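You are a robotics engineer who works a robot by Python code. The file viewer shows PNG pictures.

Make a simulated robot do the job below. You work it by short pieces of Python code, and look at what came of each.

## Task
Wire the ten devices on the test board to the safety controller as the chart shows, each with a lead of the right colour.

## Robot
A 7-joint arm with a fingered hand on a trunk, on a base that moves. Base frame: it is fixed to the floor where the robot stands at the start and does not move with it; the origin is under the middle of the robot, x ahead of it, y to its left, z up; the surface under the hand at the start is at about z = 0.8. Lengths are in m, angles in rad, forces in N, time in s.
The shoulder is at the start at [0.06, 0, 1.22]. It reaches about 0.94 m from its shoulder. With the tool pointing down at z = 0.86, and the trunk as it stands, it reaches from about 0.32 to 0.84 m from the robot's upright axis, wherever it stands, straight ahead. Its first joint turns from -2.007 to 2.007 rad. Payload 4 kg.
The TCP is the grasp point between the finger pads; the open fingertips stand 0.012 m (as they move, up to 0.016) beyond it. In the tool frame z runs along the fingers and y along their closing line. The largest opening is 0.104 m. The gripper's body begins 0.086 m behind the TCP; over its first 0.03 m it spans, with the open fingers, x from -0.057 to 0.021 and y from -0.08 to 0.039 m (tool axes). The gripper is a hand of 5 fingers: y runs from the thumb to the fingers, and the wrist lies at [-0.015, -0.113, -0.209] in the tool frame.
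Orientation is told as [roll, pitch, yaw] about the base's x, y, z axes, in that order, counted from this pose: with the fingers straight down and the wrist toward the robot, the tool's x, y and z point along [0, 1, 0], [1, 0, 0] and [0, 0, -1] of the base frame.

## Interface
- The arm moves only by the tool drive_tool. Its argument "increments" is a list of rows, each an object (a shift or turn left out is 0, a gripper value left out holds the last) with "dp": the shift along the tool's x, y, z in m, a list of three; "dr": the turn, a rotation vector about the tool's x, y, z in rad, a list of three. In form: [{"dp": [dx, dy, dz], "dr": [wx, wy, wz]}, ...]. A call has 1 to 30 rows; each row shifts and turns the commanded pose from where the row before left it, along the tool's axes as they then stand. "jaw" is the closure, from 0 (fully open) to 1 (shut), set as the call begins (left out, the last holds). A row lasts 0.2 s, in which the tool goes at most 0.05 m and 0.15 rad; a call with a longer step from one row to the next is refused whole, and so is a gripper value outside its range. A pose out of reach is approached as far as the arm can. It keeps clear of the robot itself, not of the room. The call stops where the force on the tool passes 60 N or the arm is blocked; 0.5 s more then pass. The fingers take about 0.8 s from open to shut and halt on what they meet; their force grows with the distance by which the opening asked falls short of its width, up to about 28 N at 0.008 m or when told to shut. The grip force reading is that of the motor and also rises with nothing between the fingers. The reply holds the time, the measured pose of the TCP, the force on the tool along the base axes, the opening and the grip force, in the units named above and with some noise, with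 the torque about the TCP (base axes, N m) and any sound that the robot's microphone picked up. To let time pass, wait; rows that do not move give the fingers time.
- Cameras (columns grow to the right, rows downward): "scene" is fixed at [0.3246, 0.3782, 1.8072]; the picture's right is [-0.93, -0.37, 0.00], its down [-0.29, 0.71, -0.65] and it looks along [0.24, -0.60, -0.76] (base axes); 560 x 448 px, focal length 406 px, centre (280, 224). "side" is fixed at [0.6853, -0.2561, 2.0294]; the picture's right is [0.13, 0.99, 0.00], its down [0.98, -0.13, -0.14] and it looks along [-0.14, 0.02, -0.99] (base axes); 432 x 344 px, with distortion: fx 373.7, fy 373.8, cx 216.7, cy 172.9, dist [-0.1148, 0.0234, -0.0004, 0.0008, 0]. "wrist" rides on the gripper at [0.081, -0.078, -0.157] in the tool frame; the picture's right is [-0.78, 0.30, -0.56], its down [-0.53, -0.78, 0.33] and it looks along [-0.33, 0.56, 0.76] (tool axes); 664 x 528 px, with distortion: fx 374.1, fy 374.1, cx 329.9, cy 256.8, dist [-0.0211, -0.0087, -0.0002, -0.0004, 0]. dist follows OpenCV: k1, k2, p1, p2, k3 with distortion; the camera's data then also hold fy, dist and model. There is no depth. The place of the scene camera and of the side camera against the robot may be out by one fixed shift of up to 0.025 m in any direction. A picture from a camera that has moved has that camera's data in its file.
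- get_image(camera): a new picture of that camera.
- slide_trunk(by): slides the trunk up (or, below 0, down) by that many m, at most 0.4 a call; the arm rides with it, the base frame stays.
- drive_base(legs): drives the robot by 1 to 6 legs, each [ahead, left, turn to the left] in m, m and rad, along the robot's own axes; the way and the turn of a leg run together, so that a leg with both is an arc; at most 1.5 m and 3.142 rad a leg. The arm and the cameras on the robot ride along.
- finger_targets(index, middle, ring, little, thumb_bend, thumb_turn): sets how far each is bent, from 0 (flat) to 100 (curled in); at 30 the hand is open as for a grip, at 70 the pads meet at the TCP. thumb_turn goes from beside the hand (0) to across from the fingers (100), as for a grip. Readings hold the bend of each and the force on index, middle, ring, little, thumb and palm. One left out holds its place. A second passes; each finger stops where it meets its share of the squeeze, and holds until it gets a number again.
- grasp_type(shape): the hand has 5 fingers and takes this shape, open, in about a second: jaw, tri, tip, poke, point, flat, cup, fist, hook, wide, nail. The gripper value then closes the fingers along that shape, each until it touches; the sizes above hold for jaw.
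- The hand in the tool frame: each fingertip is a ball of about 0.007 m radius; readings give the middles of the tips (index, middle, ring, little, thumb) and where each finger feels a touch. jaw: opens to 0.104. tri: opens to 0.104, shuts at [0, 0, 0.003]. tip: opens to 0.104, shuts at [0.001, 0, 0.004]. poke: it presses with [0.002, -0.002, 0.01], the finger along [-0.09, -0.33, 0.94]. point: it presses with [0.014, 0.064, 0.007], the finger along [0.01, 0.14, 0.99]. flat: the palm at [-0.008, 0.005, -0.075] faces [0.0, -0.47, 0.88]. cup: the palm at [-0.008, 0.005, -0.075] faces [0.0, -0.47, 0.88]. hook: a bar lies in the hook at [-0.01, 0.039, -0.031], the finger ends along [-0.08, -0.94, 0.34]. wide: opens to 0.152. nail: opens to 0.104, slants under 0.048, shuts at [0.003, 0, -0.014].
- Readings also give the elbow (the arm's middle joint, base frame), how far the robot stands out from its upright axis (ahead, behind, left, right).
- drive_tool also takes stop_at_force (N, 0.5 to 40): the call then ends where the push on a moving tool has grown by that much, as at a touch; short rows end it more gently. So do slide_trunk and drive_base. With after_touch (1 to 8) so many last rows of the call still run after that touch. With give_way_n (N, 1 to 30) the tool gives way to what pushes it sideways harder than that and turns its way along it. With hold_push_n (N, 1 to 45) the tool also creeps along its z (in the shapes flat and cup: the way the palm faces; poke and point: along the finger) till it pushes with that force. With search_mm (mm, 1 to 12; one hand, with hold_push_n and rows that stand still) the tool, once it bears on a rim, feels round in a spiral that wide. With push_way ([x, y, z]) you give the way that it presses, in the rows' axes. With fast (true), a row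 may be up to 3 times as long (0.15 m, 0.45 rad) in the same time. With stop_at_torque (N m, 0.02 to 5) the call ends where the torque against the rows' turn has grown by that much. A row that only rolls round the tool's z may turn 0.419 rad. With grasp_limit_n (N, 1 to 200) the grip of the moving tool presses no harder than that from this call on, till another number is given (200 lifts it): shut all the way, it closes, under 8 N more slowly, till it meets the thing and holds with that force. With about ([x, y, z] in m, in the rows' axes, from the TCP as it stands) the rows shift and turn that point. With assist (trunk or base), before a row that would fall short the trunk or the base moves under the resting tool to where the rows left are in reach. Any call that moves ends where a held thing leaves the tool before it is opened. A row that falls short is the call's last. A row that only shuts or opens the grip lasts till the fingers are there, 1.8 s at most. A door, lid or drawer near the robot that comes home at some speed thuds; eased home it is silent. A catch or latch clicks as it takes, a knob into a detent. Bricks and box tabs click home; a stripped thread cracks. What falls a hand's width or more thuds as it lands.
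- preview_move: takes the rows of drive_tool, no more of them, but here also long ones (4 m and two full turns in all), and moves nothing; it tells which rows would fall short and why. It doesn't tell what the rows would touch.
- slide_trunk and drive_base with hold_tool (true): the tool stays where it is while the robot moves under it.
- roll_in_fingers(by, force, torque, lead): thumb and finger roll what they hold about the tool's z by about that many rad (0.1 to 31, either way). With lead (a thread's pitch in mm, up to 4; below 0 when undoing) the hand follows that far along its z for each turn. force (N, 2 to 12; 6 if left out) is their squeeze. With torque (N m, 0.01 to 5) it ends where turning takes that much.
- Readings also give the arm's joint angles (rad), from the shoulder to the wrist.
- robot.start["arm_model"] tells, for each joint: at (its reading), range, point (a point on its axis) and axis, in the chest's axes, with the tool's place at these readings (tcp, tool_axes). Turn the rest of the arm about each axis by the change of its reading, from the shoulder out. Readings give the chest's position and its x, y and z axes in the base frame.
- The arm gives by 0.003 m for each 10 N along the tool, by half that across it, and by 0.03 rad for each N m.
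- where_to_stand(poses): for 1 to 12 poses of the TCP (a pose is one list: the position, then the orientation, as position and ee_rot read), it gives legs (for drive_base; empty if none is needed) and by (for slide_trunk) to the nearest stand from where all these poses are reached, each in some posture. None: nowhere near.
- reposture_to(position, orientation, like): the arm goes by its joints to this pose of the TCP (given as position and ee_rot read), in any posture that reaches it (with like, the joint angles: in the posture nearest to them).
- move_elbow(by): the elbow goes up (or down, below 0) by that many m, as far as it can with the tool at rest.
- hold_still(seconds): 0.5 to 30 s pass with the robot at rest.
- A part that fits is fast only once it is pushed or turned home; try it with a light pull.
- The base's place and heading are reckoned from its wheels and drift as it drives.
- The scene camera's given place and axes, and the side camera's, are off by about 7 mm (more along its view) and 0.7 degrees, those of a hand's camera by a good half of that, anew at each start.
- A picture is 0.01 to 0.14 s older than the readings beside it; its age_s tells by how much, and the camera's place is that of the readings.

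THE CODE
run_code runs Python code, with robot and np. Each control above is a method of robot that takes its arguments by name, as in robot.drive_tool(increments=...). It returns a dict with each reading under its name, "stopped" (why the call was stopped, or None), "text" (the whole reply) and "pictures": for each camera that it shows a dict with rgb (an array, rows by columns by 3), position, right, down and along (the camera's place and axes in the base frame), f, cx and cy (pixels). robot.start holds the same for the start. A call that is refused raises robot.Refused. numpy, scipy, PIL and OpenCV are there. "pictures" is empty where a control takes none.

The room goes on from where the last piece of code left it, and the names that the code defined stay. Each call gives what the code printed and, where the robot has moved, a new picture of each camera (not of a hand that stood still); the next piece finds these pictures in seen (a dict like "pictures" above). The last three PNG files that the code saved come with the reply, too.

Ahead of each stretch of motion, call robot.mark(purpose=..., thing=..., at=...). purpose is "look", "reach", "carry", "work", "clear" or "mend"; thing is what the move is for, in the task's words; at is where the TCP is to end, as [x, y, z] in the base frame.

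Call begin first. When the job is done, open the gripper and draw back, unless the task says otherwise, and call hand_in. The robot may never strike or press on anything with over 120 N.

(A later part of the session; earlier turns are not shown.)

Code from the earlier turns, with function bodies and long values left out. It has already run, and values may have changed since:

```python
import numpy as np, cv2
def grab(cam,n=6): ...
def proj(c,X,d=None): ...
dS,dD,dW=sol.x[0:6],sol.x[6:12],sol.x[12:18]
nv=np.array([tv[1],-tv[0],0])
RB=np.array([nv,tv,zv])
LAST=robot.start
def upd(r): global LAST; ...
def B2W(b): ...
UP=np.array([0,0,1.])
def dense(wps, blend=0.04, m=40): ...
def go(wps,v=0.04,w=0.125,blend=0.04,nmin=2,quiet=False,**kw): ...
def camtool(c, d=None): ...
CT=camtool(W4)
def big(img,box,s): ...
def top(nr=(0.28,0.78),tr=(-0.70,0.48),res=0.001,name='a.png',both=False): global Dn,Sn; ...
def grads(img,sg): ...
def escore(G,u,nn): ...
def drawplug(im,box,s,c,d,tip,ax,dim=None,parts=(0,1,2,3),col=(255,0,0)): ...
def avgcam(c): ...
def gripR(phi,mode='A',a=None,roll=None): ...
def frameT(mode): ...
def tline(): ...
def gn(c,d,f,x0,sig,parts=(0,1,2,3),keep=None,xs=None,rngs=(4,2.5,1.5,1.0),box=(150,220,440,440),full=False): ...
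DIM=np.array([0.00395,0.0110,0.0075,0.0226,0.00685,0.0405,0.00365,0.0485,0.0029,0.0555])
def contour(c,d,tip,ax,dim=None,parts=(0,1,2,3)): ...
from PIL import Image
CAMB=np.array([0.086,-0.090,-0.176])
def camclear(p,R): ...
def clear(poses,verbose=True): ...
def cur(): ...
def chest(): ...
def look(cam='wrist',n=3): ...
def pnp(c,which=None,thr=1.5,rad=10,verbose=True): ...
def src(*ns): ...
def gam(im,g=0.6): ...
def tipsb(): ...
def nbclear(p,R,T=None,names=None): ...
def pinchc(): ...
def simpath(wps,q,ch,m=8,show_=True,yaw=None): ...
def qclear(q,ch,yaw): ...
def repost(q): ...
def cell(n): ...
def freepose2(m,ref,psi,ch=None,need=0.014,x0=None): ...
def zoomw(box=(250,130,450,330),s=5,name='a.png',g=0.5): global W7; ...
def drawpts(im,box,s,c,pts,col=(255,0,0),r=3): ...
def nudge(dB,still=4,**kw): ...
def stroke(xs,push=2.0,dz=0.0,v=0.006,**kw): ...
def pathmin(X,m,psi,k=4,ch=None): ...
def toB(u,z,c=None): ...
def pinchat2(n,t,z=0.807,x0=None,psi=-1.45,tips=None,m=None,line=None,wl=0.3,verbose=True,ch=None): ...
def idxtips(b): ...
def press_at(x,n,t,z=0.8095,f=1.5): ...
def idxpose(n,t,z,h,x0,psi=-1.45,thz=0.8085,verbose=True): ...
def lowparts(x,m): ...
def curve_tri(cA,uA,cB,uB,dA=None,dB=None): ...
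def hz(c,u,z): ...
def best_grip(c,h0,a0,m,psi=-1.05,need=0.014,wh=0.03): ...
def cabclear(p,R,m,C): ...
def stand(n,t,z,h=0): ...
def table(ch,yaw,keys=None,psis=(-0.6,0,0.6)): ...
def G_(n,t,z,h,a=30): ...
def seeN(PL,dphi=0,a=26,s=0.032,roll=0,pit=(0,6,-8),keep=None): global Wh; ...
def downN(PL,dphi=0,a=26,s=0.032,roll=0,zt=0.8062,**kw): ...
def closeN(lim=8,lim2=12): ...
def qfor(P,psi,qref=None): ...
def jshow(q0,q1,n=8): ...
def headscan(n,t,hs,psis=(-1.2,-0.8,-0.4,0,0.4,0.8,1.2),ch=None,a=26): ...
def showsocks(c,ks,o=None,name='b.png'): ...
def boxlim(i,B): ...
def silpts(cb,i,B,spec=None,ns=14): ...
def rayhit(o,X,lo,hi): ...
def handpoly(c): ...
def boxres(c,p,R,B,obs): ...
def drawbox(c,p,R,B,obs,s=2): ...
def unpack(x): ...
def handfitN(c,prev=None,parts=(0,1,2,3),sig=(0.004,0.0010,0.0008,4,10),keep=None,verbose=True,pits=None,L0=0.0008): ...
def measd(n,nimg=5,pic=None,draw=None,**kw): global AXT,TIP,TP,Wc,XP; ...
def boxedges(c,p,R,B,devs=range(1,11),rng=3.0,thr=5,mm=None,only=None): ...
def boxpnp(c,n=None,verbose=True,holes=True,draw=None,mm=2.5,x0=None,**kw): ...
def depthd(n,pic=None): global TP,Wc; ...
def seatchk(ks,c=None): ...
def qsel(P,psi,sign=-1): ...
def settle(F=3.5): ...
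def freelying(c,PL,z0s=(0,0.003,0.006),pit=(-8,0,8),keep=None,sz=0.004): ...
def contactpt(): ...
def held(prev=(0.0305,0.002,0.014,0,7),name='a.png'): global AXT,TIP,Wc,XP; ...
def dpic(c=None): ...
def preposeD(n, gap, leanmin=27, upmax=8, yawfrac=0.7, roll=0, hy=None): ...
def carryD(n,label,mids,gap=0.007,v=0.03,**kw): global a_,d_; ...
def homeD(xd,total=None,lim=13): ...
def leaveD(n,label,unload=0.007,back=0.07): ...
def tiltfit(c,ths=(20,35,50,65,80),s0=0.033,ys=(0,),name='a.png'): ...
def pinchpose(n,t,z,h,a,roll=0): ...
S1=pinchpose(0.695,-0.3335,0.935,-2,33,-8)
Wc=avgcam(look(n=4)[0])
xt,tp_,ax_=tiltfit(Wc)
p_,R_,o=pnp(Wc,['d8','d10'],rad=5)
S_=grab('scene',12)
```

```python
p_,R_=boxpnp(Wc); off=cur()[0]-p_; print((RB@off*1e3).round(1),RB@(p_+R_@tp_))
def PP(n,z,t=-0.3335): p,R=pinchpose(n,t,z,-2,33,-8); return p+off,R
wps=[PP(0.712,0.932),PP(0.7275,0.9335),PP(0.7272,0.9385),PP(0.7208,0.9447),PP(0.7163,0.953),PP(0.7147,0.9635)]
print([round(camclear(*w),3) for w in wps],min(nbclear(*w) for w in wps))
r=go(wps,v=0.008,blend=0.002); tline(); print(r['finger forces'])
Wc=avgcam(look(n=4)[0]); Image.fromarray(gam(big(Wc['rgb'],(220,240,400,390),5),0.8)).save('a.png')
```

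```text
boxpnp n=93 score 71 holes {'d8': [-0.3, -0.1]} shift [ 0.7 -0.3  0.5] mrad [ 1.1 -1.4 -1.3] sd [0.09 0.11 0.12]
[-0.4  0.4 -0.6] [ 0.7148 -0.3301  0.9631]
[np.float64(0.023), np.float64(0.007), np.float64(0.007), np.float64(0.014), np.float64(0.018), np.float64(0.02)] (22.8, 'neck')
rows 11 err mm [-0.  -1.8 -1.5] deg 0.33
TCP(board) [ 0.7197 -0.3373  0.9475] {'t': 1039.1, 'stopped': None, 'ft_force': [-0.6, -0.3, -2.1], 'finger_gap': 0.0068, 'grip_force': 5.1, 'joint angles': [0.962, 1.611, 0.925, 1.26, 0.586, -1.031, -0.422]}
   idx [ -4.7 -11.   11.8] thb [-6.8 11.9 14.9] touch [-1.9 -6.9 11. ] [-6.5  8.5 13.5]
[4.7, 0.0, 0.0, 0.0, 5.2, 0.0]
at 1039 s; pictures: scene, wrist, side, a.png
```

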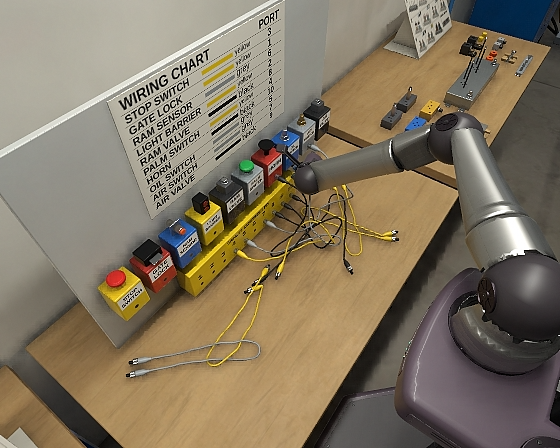

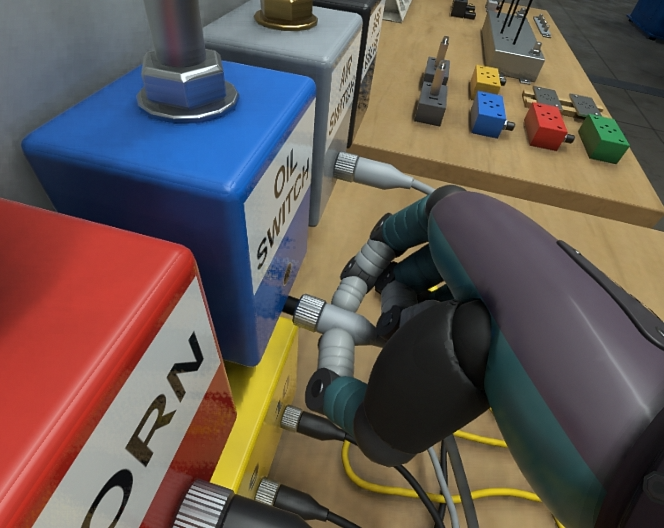

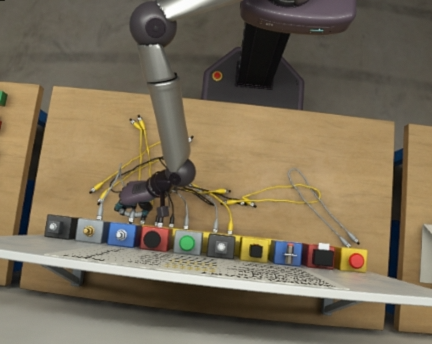

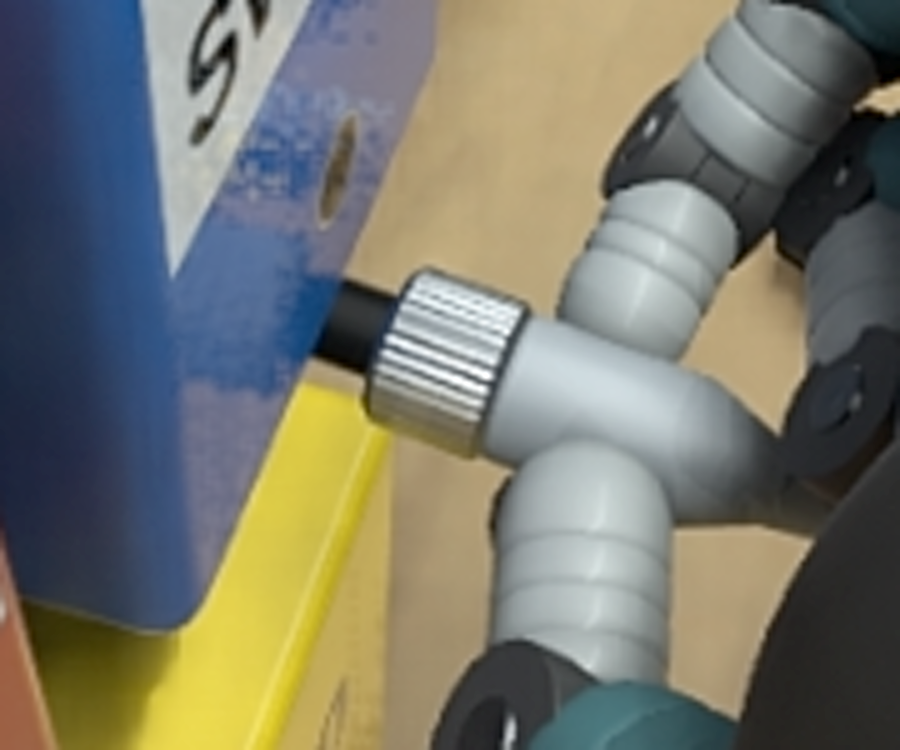

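```python
Wc=avgcam(look(n=8)[0]); XP,TIP,AXT=handfitN(Wc,[0.033,0.002,0.013,0,2],parts=(1,2,3)); print('delta pic %.1f'%dpic(),LAST['touch'],LAST['fingertips'],LAST['bend'])
TP=boxpnp(Wc); print(RB@(TP[0]+TP[1]@TIP),RB@(TP[0]+TP[1]@pinchc()),np.degrees(RB@TP[1]@AXT)[1:])
box=(240,260,400,380); im=big(gam(Wc['rgb'],0.85),box,6); drawplug(im,box,6,CT,dW,TIP,AXT); Image.fromarray(im).save('a.png')
```

```text
hand: s,L,U,yaw,pitch [32.   2.1 14.2 -6.4 -5.8] sd [0.2 0.3 0.7 1.5 3.6] spread [0.  0.  0.  0.1 0.2] 10 finger mid [-5.8  0.5 13.4] cost 58
delta pic -1.4 [[0.0044, 0.0069, -0.0102], None, None, None, [0.0019, -0.0085, -0.0149]] [[0.0025, 0.011, -0.0125], [-0.0095, -0.0015, -0.059], [-0.0251, -0.0042, -0.0647], [-0.0374, -0.0052, -0.0696], [0.0024, -0.0119, -0.0162]] [74.0, 100.0, 100.0, 100.0, 50.0, 100.0]
boxpnp n=116 score 99 holes {'d8': [0.0, 0.3]} shift [0.5 0.3 0.2] mrad [1.3 1.  1.1] sd [0.06 0.12 0.07]
[ 0.7454 -0.3375  0.9593] [ 0.7139 -0.3342  0.9613] [-8.9697 -4.6844]
at 1041 s; pictures: a.png
```

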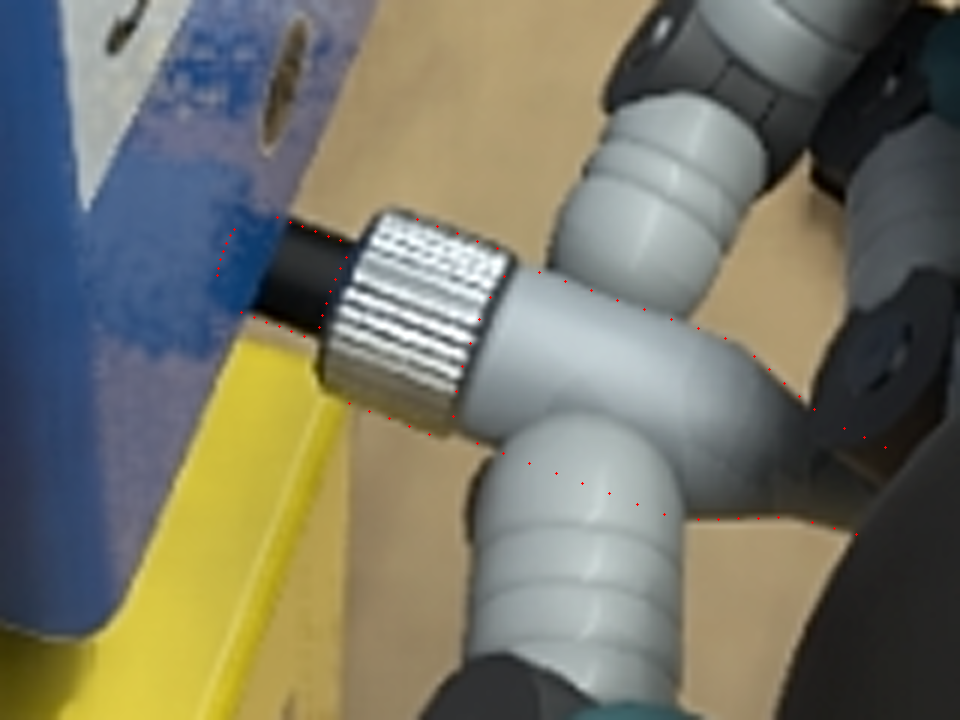

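```python
CHW,YW=chest(); q=np.array(LAST['joint angles'])
wps=[PP(0.70,0.950),pinchpose(0.61,-0.325,0.93,-8,30),pinchpose(0.50,-0.37,0.89,-40,27),pinchpose(0.465,-0.46,0.85,-72,25)]
end=[pinchpose(0.46,-0.475,0.81,-75,24),pinchpose(0.435,-0.555,0.825,-75,22)]
simpath(wps+end,q,CHW); print(min(nbclear(*w) for w in dense([cur()]+wps,0.02,m=6)))
robot.mark(purpose='mend',thing='grey lead: regrip its plug and draw slack',at=[float(x) for x in end[0][0]])
r=go(wps,v=0.025,blend=0.015); tline(); print(r['finger_gap'])
Wc=avgcam(look(n=2)[0]); xt,tp_,ax_=tiltfit(Wc,ths=(-10,70)); top(nr=(0.33,0.78),tr=(-0.65,0.10),res=0.0007,name='b.png')
```

```text
0 [ 0.705 -0.336  0.936] [ 0.98  1.62  0.91  1.29  0.56 -1.04 -0.39] margin 0.97 step 0.00 E [ 0.32 -0.27  1.3 ] W [ 0.58 -0.2   1.09] arm/board 0.100 hand 0.032 chest 0.191
1 [ 0.615 -0.326  0.916] [ 1.16  1.6   0.9   1.54  0.61 -1.1  -0.31] margin 0.79 step 0.03 E [ 0.26 -0.3   1.31] W [ 0.51 -0.2   1.09] arm/board 0.120 hand 0.053 chest 0.165
2 [ 0.503 -0.373  0.876] [ 1.24  1.7   0.91  1.51  0.78 -1.4  -0.07] margin 0.61 step 0.05 E [ 0.23 -0.31  1.27] W [ 0.49 -0.22  1.06] arm/board 0.184 hand 0.092 chest 0.158
3 [ 0.466 -0.464  0.836] [ 1.16  1.86  1.03  0.95  1.03 -1.49 -0.09] margin 0.52 step 0.09 E [ 0.26 -0.29  1.22] W [ 0.54 -0.33  1.02] arm/board 0.153 hand 0.054 chest 0.162
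4 [ 0.46  -0.479  0.796] [ 1.09  1.95  1.05  0.72  1.05 -1.42 -0.16] margin 0.53 step 0.03 E [ 0.27 -0.27  1.19] W [ 0.54 -0.35  0.98] arm/board 0.150 hand 0.015 chest 0.190
5 [ 0.435 -0.558  0.811] [ 1.07  1.96  1.09  0.42  1.1  -1.31 -0.44] margin 0.39 step 0.06 E [ 0.28 -0.27  1.18] W [ 0.52 -0.44  1.  ] arm/board 0.153 hand 0.018 chest 0.193
(25.8, 'thenar')
rows 16 err mm [0.5 1.7 0.6] deg 0.31
TCP(board) [ 0.4662 -0.4621  0.8366] {'t': 1044.5, 'stopped': None, 'ft_force': [0.8, 1.2, -1.2], 'finger_gap': 0.0074, 'grip_force': 5.3, 'joint angles': [1.148, 1.861, 1.019, 0.937, 1.045, -1.47, -0.091]}
   idx [ -4.1 -11.3  13.2] thb [-5.4 12.8 14. ] touch [-3.2 -7.  10.8] [-5.8  8.7 13.4]
0.0074
pitch,yaw,s,L,up [ 8.9 -3.9 31.4  1.  -0. ] cost 6
pitch,yaw,s,L,up [ 9.1 -3.9 31.4  1.   0. ] cost 6
at 1045 s; pictures: scene, wrist, side, a.png, b.png
```

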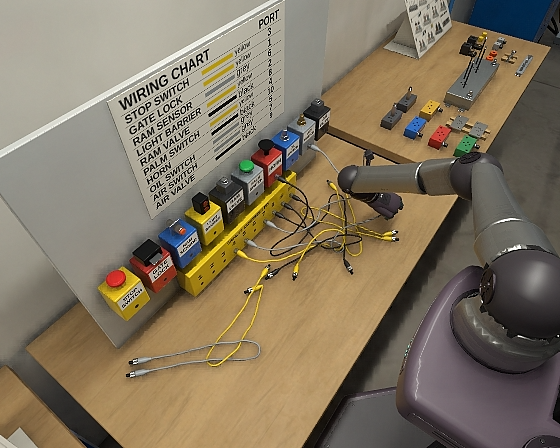

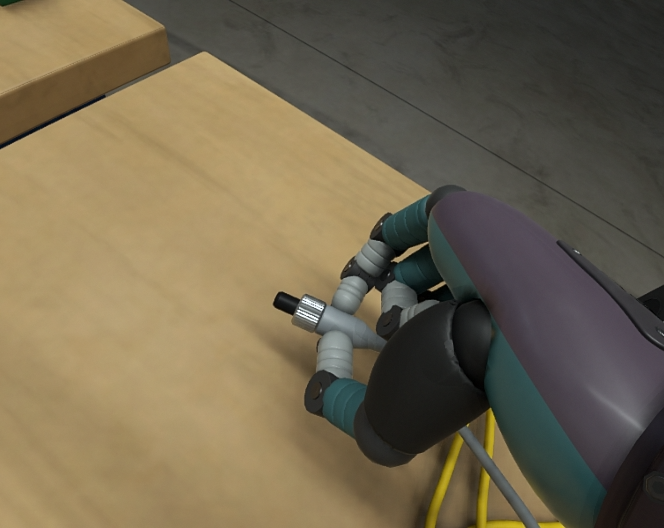

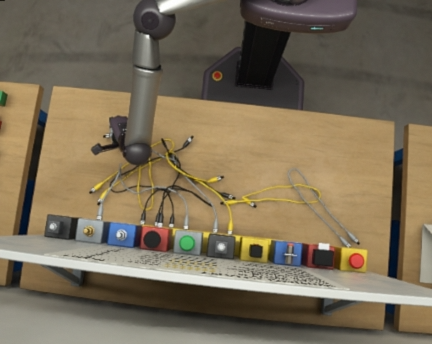

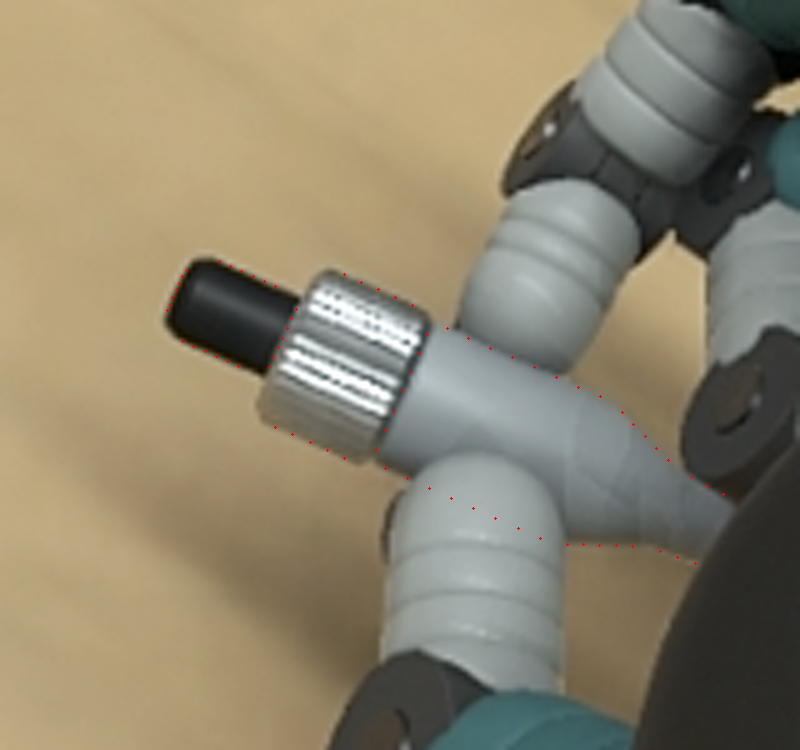

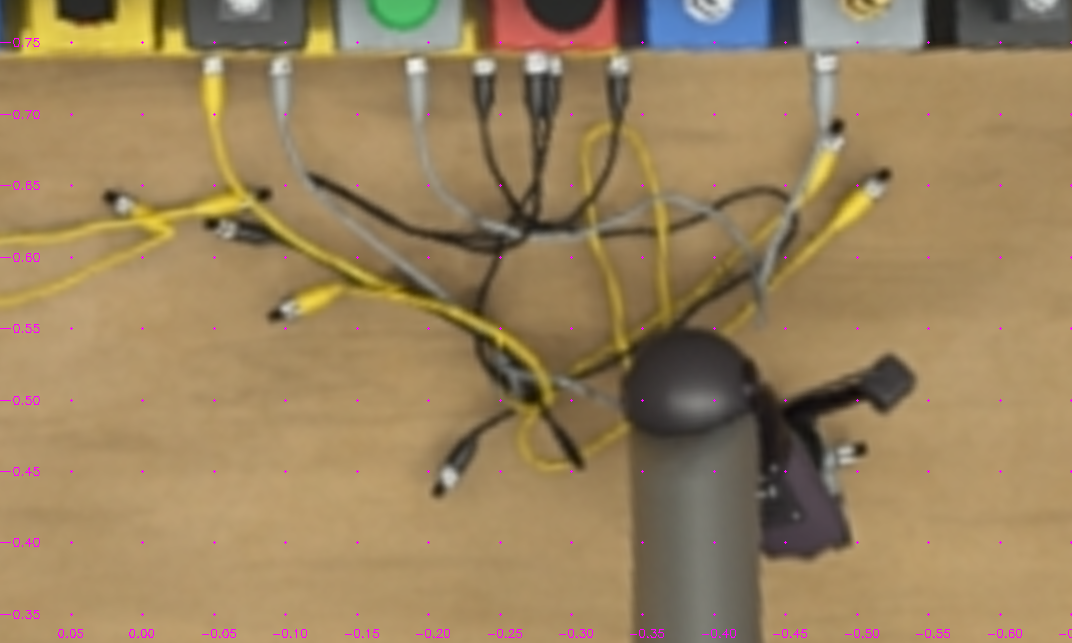

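```python
S_=grab('scene',16); Image.fromarray(gam(big(S_['rgb'],(280,205,390,290),11),0.75)).save('a.png')
D_=grab('side',16); Image.fromarray(gam(big(D_['rgb'],(140,125,230,200),12),0.75)).save('b.png')
```

```text
at 1045 s; pictures: a.png, b.png
```

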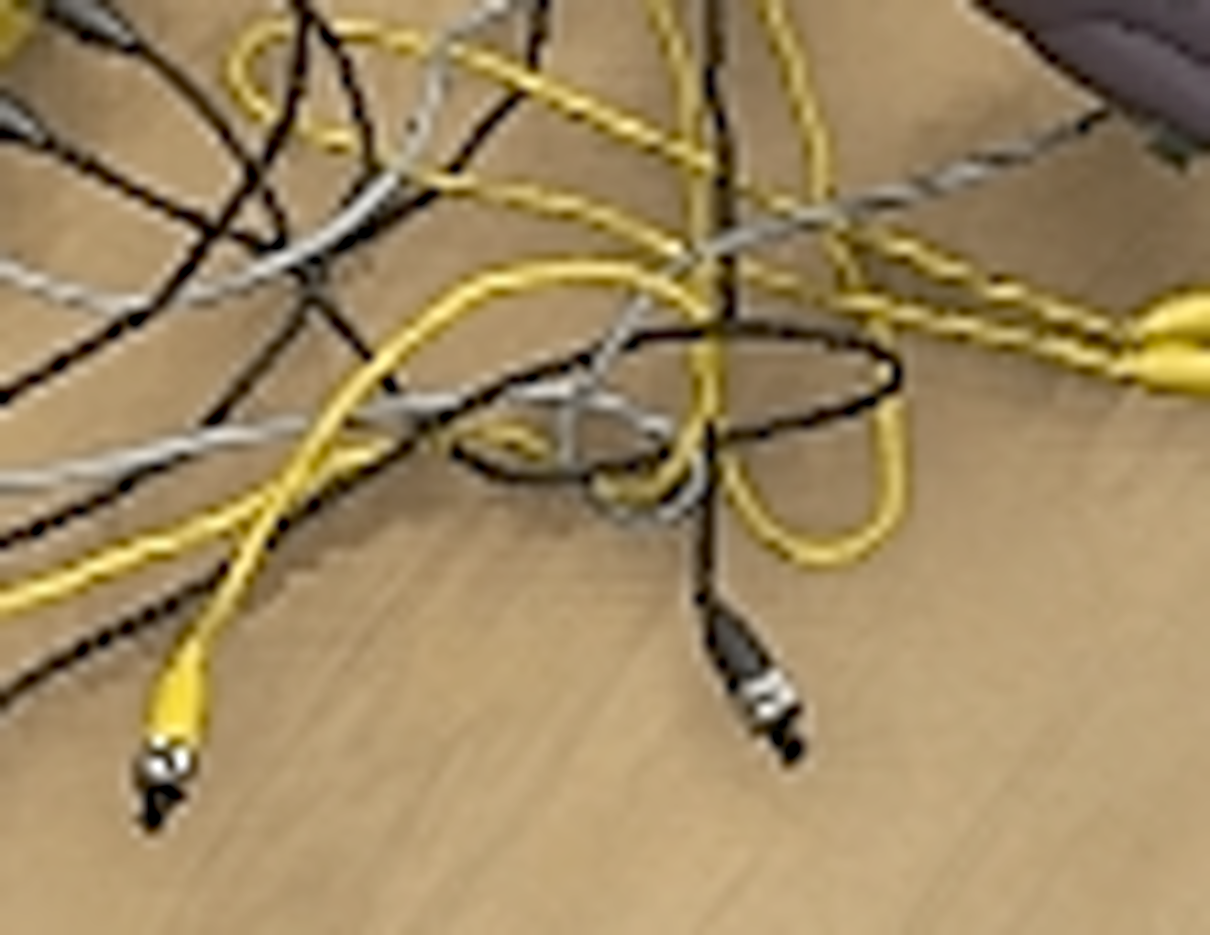

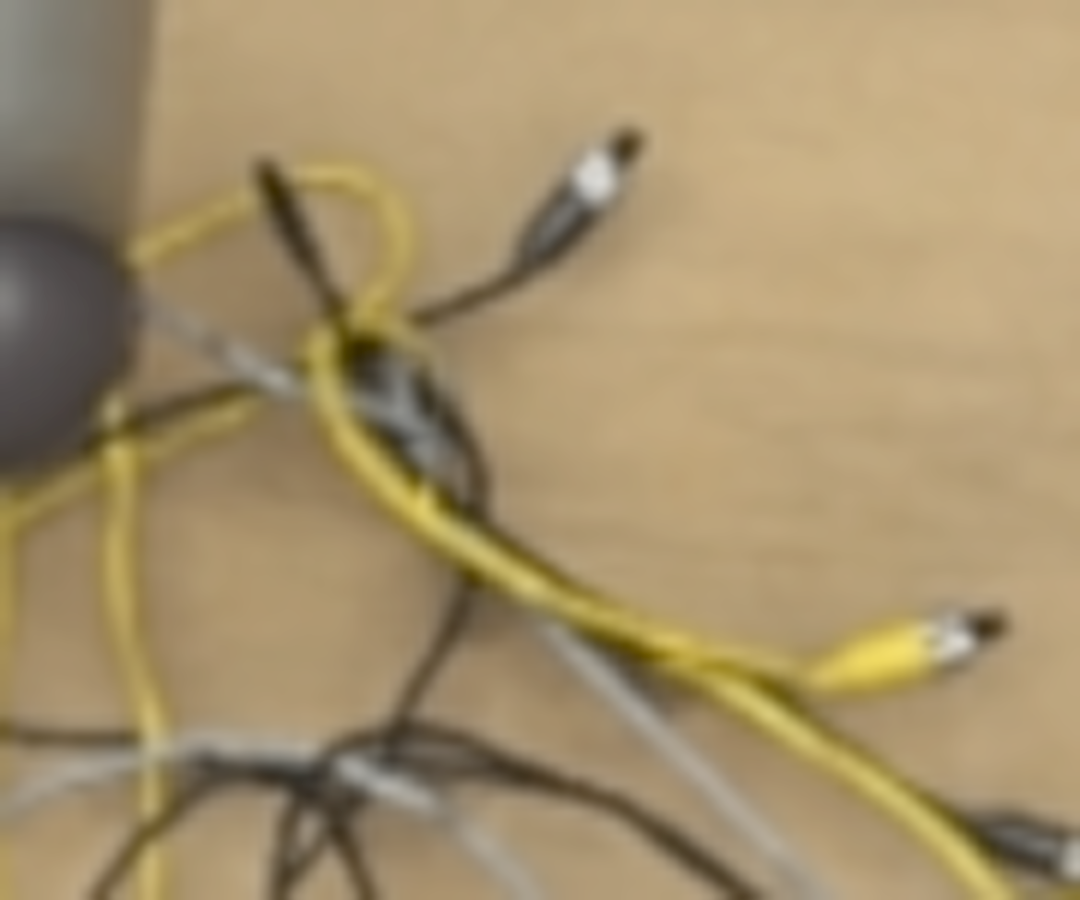

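```python
r=go([pinchpose(0.468,-0.455,0.822,-82,25),pinchpose(0.468,-0.455,0.8105,-84,25)],v=0.012,blend=0.005); print(tipsb()[[0,4]],r['finger_gap'])
R=cur()[1]; z=tipsb()[[0,4],2].mean()
r=upd(robot.drive_tool(increments=[dict(dp=list(R.T@(-UP*(z-0.8052)/3)))]*3,jaw=1.0,grasp_limit_n=4)); print(r['ft_force'],r['finger forces'],r['grip_force'],r['finger_gap'],tipsb()[[0,4]]); tline()
held((0.0314,0.002,0.014,-3,8)); print('delta pic %.1f'%dpic())
```

```text
rows 6 err mm [-0.9 -1.  -0.3] deg 0.19
TCP(board) [ 0.4666 -0.4588  0.7961] {'t': 1046.8, 'stopped': None, 'ft_force': [-0.3, 0.4, -0.6], 'finger_gap': 0.0081, 'grip_force': 6.0, 'joint angles': [0.934, 1.934, 0.848, 0.571, 1.382, -1.401, -0.056]}
[[ 0.4551 -0.4578  0.8097]
 [ 0.479  -0.454   0.8108]] 0.0081
[0.1, 0.6, 6.3] [6.3, 0.0, 0.0, 0.0, 6.6, 0.0] 4.3 0.009 [[ 0.4562 -0.457   0.8084]
 [ 0.48   -0.4533  0.811 ]]
   idx [ -4.8 -10.6  12.9] thb [-6.4 13.4 15.3] touch [-4.7 -6.8 12.2] [-7.1  7.3 14. ]
hand: s,L,U,yaw,pitch [31.3  2.6 16.  -4.1  6.8] sd [0.1 0.2 0.4 0.3 0.6] spread [0.  0.  0.1 0.1 0.2] 8 finger mid [-5.6  1.4 14.1] cost 24
delta by touch -2.6
delta pic 0.1
at 1048 s; pictures: scene, wrist, side, a.png
```

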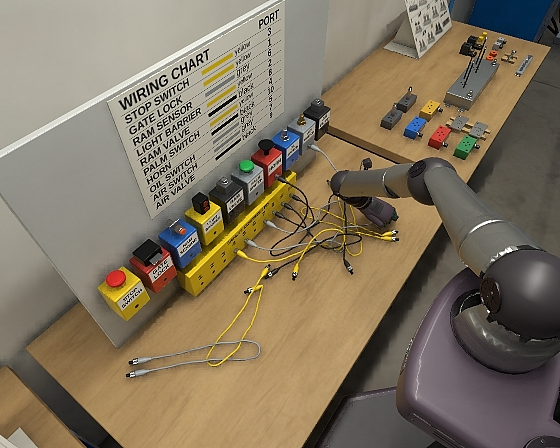

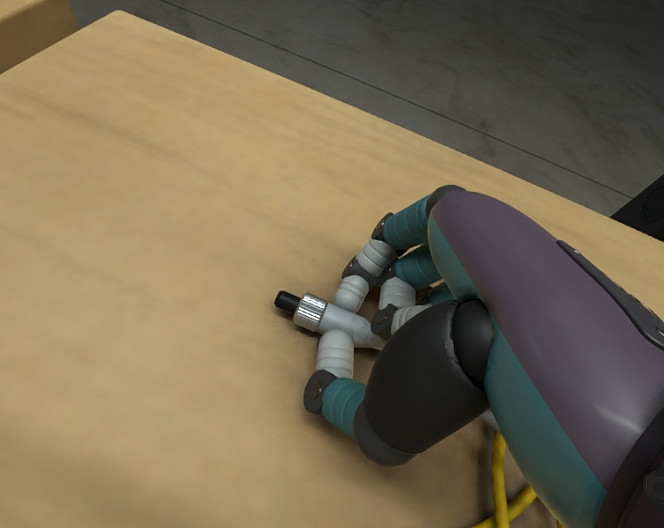

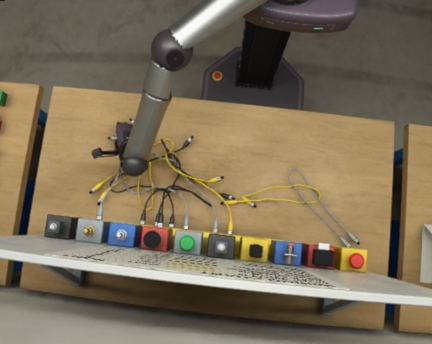

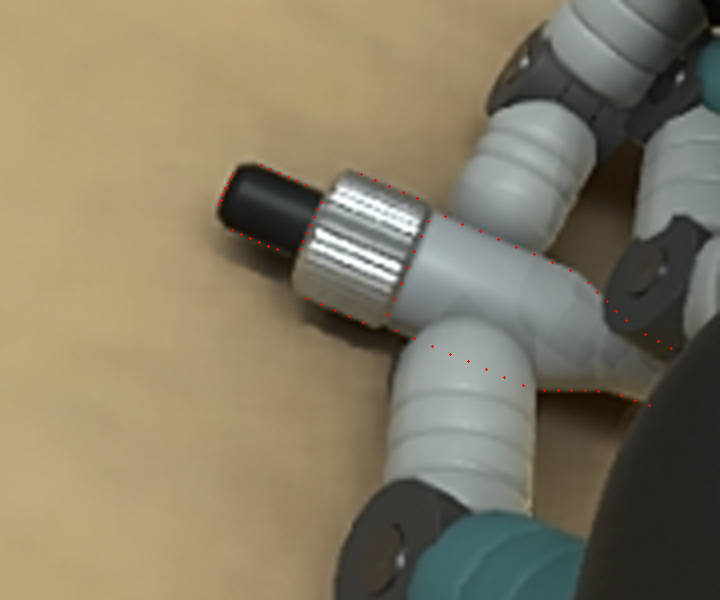

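```python
R=cur()[1]
r=upd(robot.drive_tool(increments=[dict(dp=list(R.T@(-UP*0.001)))]*2+[dict(dp=[0,0,0])],jaw=1.0,grasp_limit_n=1.5)); print(r['ft_force'],r['finger forces'],r['grip_force'],r['finger_gap'],tipsb()[[0,4]]); tline()
held(XP); print('delta pic %.1f'%dpic())
```

```text
[2.9, -0.5, 9.1] [12.2, 0.0, 0.0, 0.0, 7.9, 0.0] 1.6 0.0095 [[ 0.4558 -0.4576  0.8082]
 [ 0.4811 -0.4545  0.8082]]
   idx [ -5.3 -11.7  14.1] thb [-5.8 13.8 13.9] touch [-5.8 -9.9  9.5] [-6.6  9.1 12.5]
hand: s,L,U,yaw,pitch [31.1  2.9 16.4 -3.8  6.4] sd [0.1 0.2 0.5 0.3 0.6] spread [0. 0. 0. 0. 0.] 7 finger mid [-5.6  1.  14. ] cost 27
delta by touch -7.7
delta pic -0.1
at 1053 s; pictures: scene, wrist, side, a.png
```

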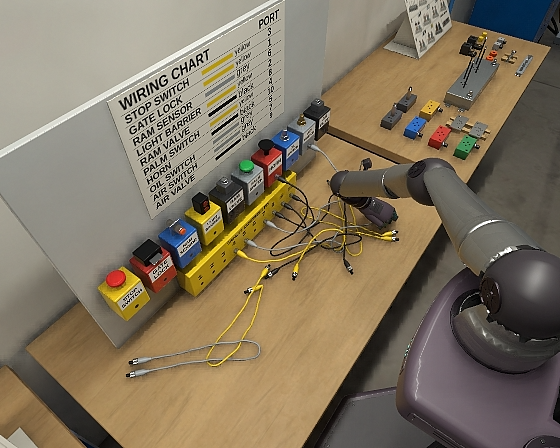

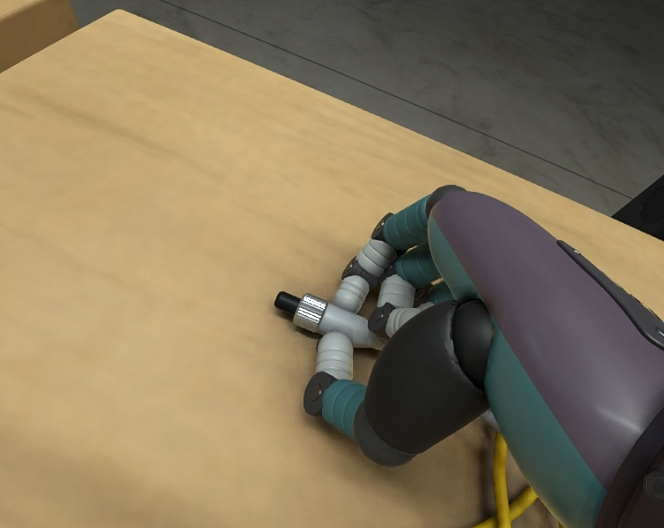

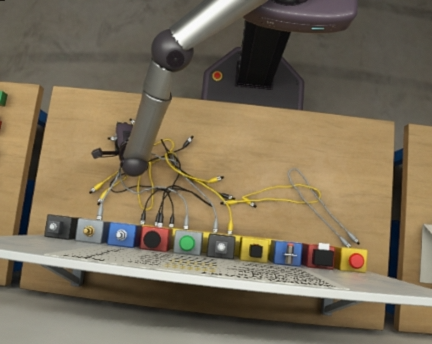

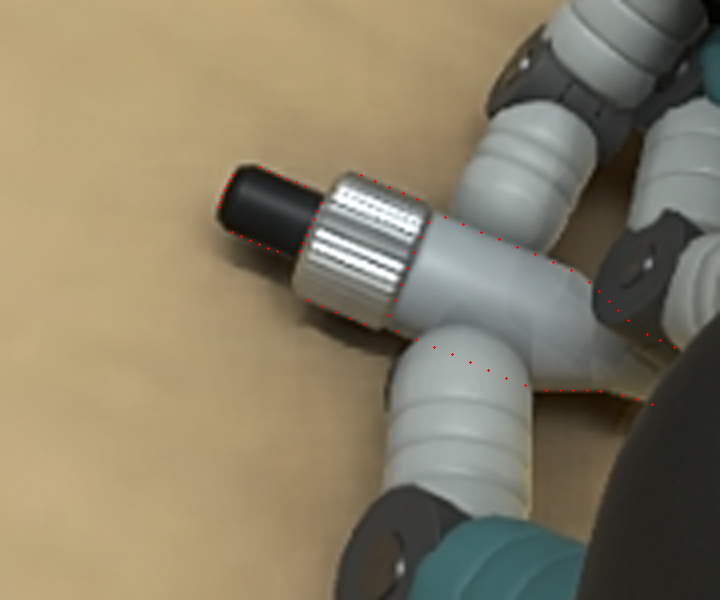

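```python
R=cur()[1]
r=upd(robot.drive_tool(increments=[dict(dp=list(R.T@(UP*0.0015)))]+[dict(dp=[0,0,0])],jaw=1.0,grasp_limit_n=10))
r=upd(robot.drive_tool(increments=[dict(dp=list(R.T@(UP*d))) for d in (0.004,0.005,0.005)],jaw=1.0,grasp_limit_n=15)); print(r['finger_gap'],r['grip_force'],r['ft_force']); tline()
robot.mark(purpose='mend',thing='grey lead: draw its coil out',at=[float(x) for x in pinchpose(0.425,-0.535,0.828,-80,22)[0]])
r=go([pinchpose(0.448,-0.495,0.826,-84,23),pinchpose(0.425,-0.535,0.828,-80,22)],v=0.005,stop_at_force=3.0); tline(); print(RB@np.array(r['ft_force']))
S_=grab('scene',8); Image.fromarray(gam(big(S_['rgb'],(260,190,400,290),8),0.75)).save('b.png')
```

```text
0.0074 6.5 [0.0, 0.3, -0.1]
   idx [ -5.3 -10.9  13. ] thb [-6.  12.8 13.9] touch [-3.2 -6.9 12.3] [-6.4  7.8 13.4]
rows 21 err mm [-1.  -0.4  1. ] deg 0.3
TCP(board) [ 0.4236 -0.5385  0.8147] {'t': 1062.1, 'stopped': None, 'ft_force': [1.3, 2.2, 0.0], 'finger_gap': 0.0074, 'grip_force': 7.4, 'joint angles': [1.021, 1.866, 0.656, 0.515, 1.557, -1.262, -0.295]}
   idx [ -5.3 -10.9  13. ] thb [-6.  12.8 13.9] touch [-3.9 -6.6 13.7] [-6.4  8.2 14.2]
[0.7241 2.4506 0.    ]
at 1063 s; pictures: scene, wrist, side, b.png
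```

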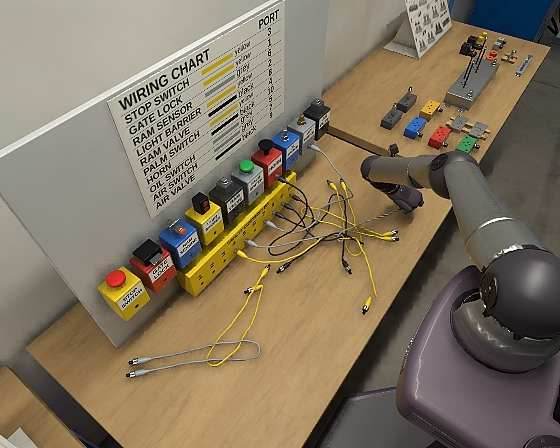

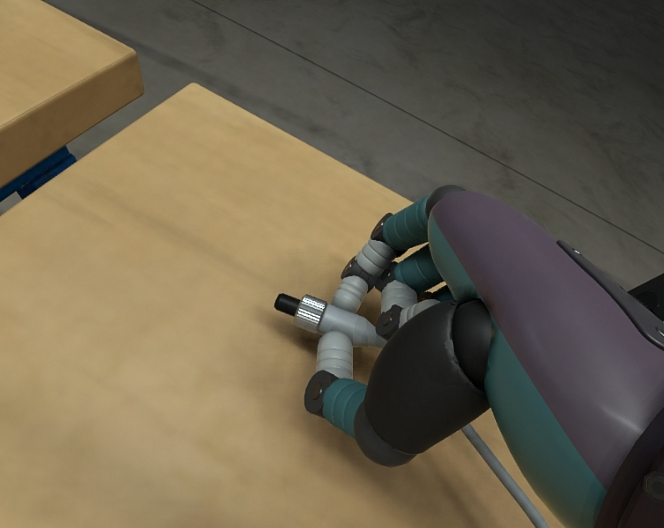

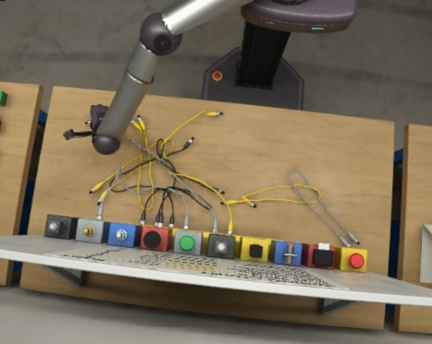

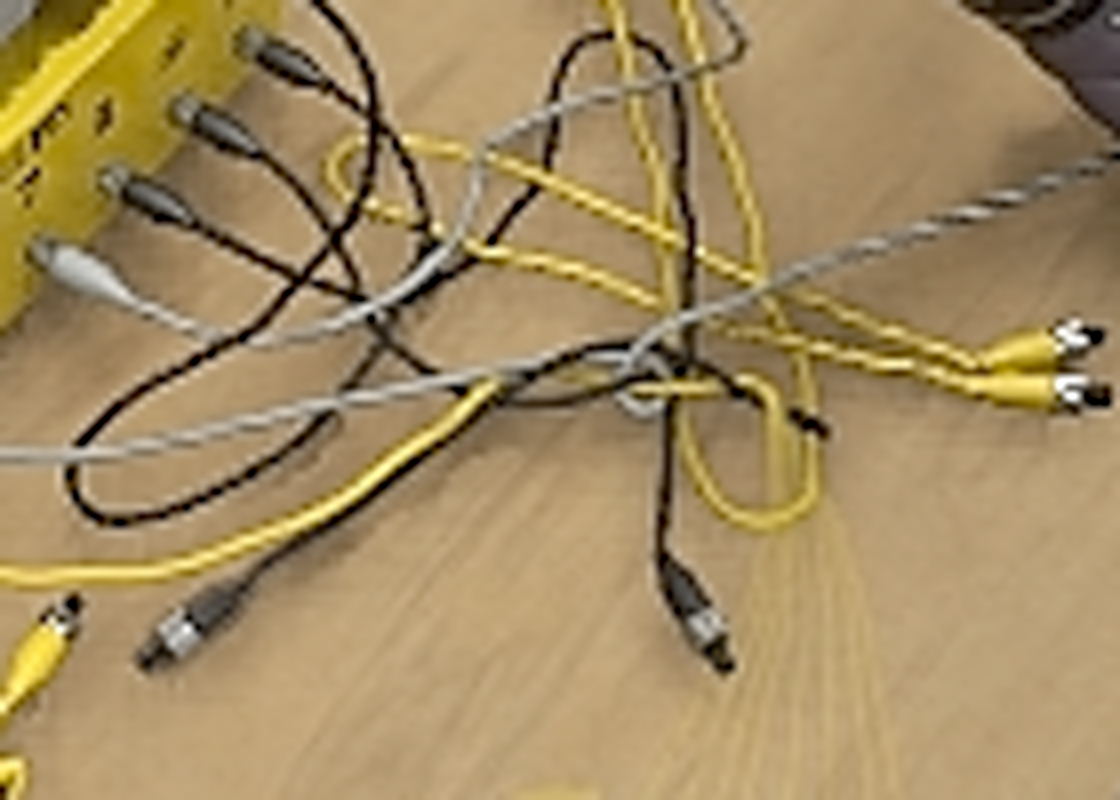

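```python
S_=grab('scene',12); Image.fromarray(gam(big(S_['rgb'],(290,205,390,280),12),0.75)).save('b.png')
top(nr=(0.28,0.78),tr=(-0.65,0.10),res=0.0007,name='a.png')
D_=grab('side',16); Image.fromarray(gam(big(D_['rgb'],(135,125,205,195),14),0.75)).save('c.png')
```

```text
at 1066 s; pictures: b.png, a.png, c.png
```

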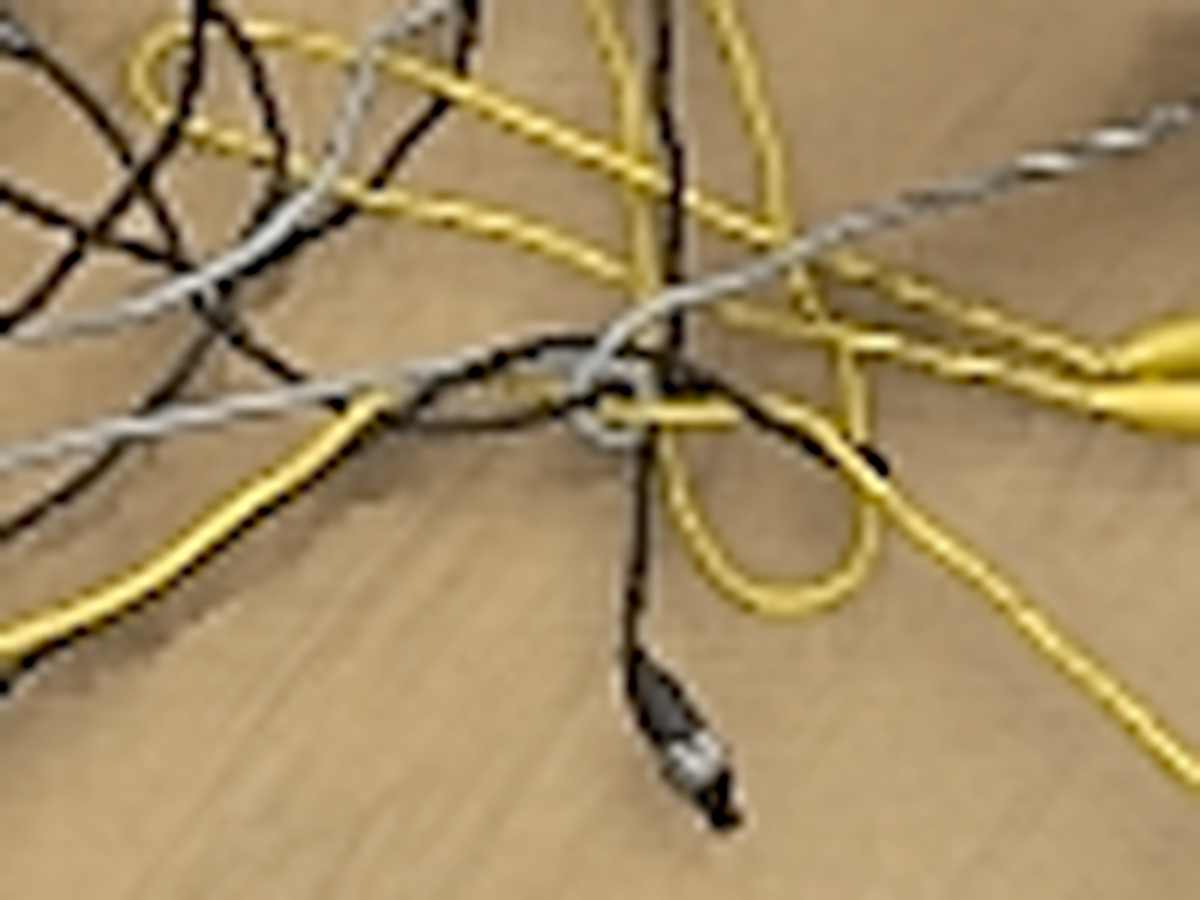

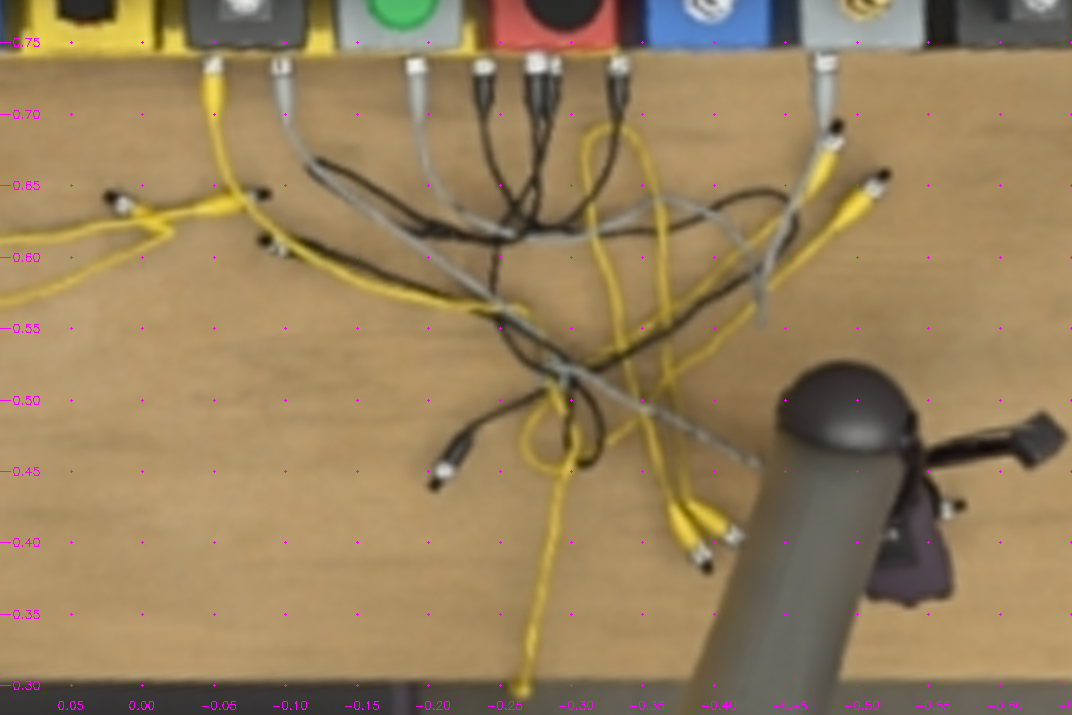

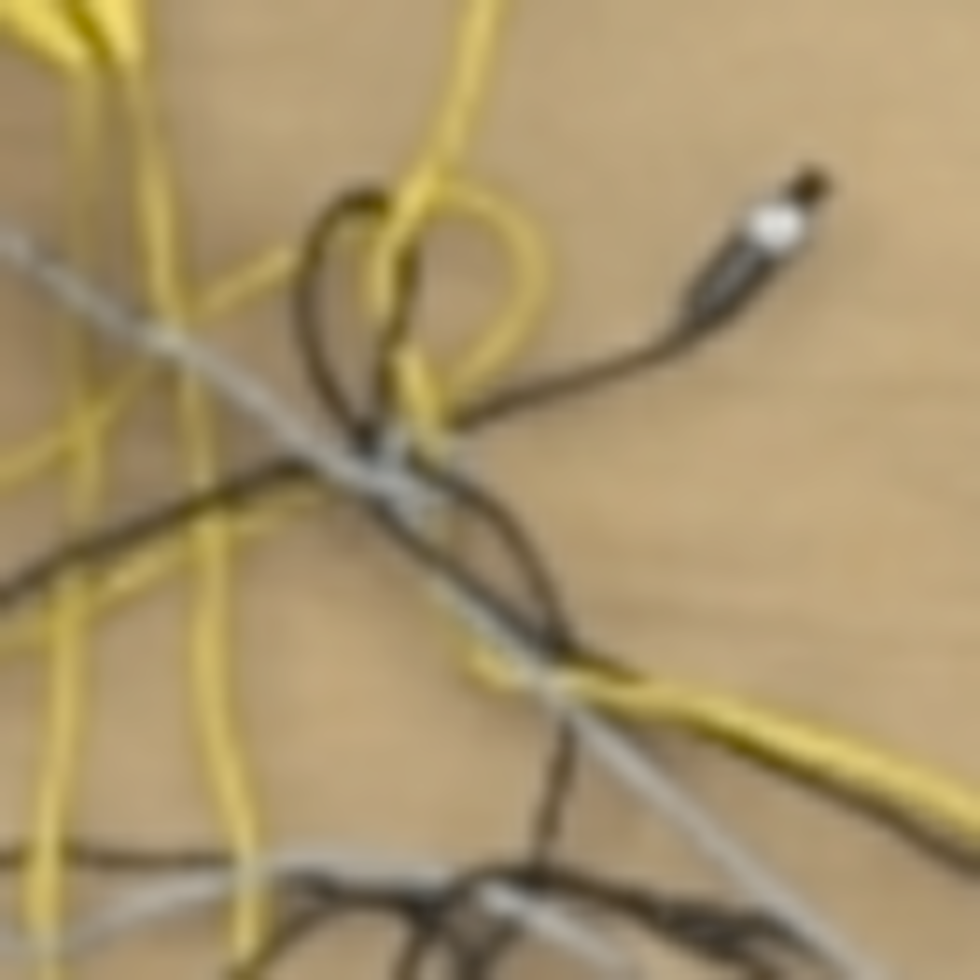

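```python
pp,Rp=preposeD('d8',0.02,roll=-10)
wps=[pinchpose(0.46,-0.46,0.85,-65,25),pinchpose(0.51,-0.375,0.90,-32,27,-4),pinchpose(0.60,-0.335,0.95,-8,27,-8),(pp-0.02*nv-UP*0.008,Rp),(pp,Rp)]
simpath(wps,np.array(LAST['joint angles']),chest()[0]); print(min(nbclear(*w) for w in dense([cur()]+wps,0.02,m=6)))
robot.mark(purpose='carry',thing='grey lead to the OIL SWITCH',at=[float(x) for x in pp])
r=go(wps,v=0.025,blend=0.015,jaw=1.0,grasp_limit_n=22); tline(); print(r['finger_gap'])
Wc=avgcam(look(n=3)[0]); xt,tp_,ax_=tiltfit(Wc,ths=(-10,70),s0=0.032); S_=grab('scene',4); Image.fromarray(gam(big(S_['rgb'],(235,170,415,330),6),0.75)).save('b.png')
```

```text
0 [ 0.461 -0.464  0.836] [ 1.03  1.67  0.57  1.04  1.39 -1.18 -0.02] margin 0.58 step 0.09 E [ 0.3  -0.28  1.29] W [ 0.52 -0.32  1.02] arm/board 0.174 hand 0.038 chest 0.199
1 [ 0.513 -0.379  0.886] [ 0.95  1.46  0.48  1.51  1.01 -1.09  0.11] margin 0.84 step 0.08 E [ 0.32 -0.26  1.36] W [ 0.49 -0.21  1.06] arm/board 0.178 hand 0.060 chest 0.179
2 [ 0.604 -0.338  0.936] [ 0.85  1.35  0.47  1.55  0.83 -0.98 -0.04] margin 0.93 step 0.02 E [ 0.35 -0.24  1.4 ] W [ 0.52 -0.19  1.1 ] arm/board 0.179 hand 0.111 chest 0.180
3 [ 0.673 -0.338  0.963] [ 0.79  1.33  0.48  1.42  0.82 -0.86 -0.2 ] margin 1.04 step 0.02 E [ 0.36 -0.22  1.41] W [ 0.56 -0.2   1.12] arm/board 0.137 hand 0.071 chest 0.195
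4 [ 0.693 -0.338  0.971] [ 0.77  1.34  0.49  1.36  0.88 -0.84 -0.27] margin 1.15 step 0.01 E [ 0.37 -0.22  1.4 ] W [ 0.58 -0.2   1.13] arm/board 0.118 hand 0.051 chest 0.213
(36.3, 'thumbp')
rows 19 err mm [ 0.5 -1.5 -1.4] deg 0.32
TCP(board) [ 0.6932 -0.3391  0.97  ] {'t': 1070.8, 'stopped': None, 'ft_force': [0.4, 1.3, -0.8], 'finger_gap': 0.0082, 'grip_force': 10.1, 'joint angles': [0.763, 1.326, 0.478, 1.361, 0.885, -0.829, -0.257]}
   idx [ -3.4 -11.7  13.2] thb [-6.  12.8 13.9] touch [-3.5 -6.  12.7] [-5.5  8.3 14.8]
0.0082
pitch,yaw,s,L,up [ 6.  -1.  29.7  0.1  0.3] cost 21
pitch,yaw,s,L,up [19.2  5.1 31.1 -0.4 -0.7] cost 21
at 1074 s; pictures: scene, wrist, side, a.png, b.png
```

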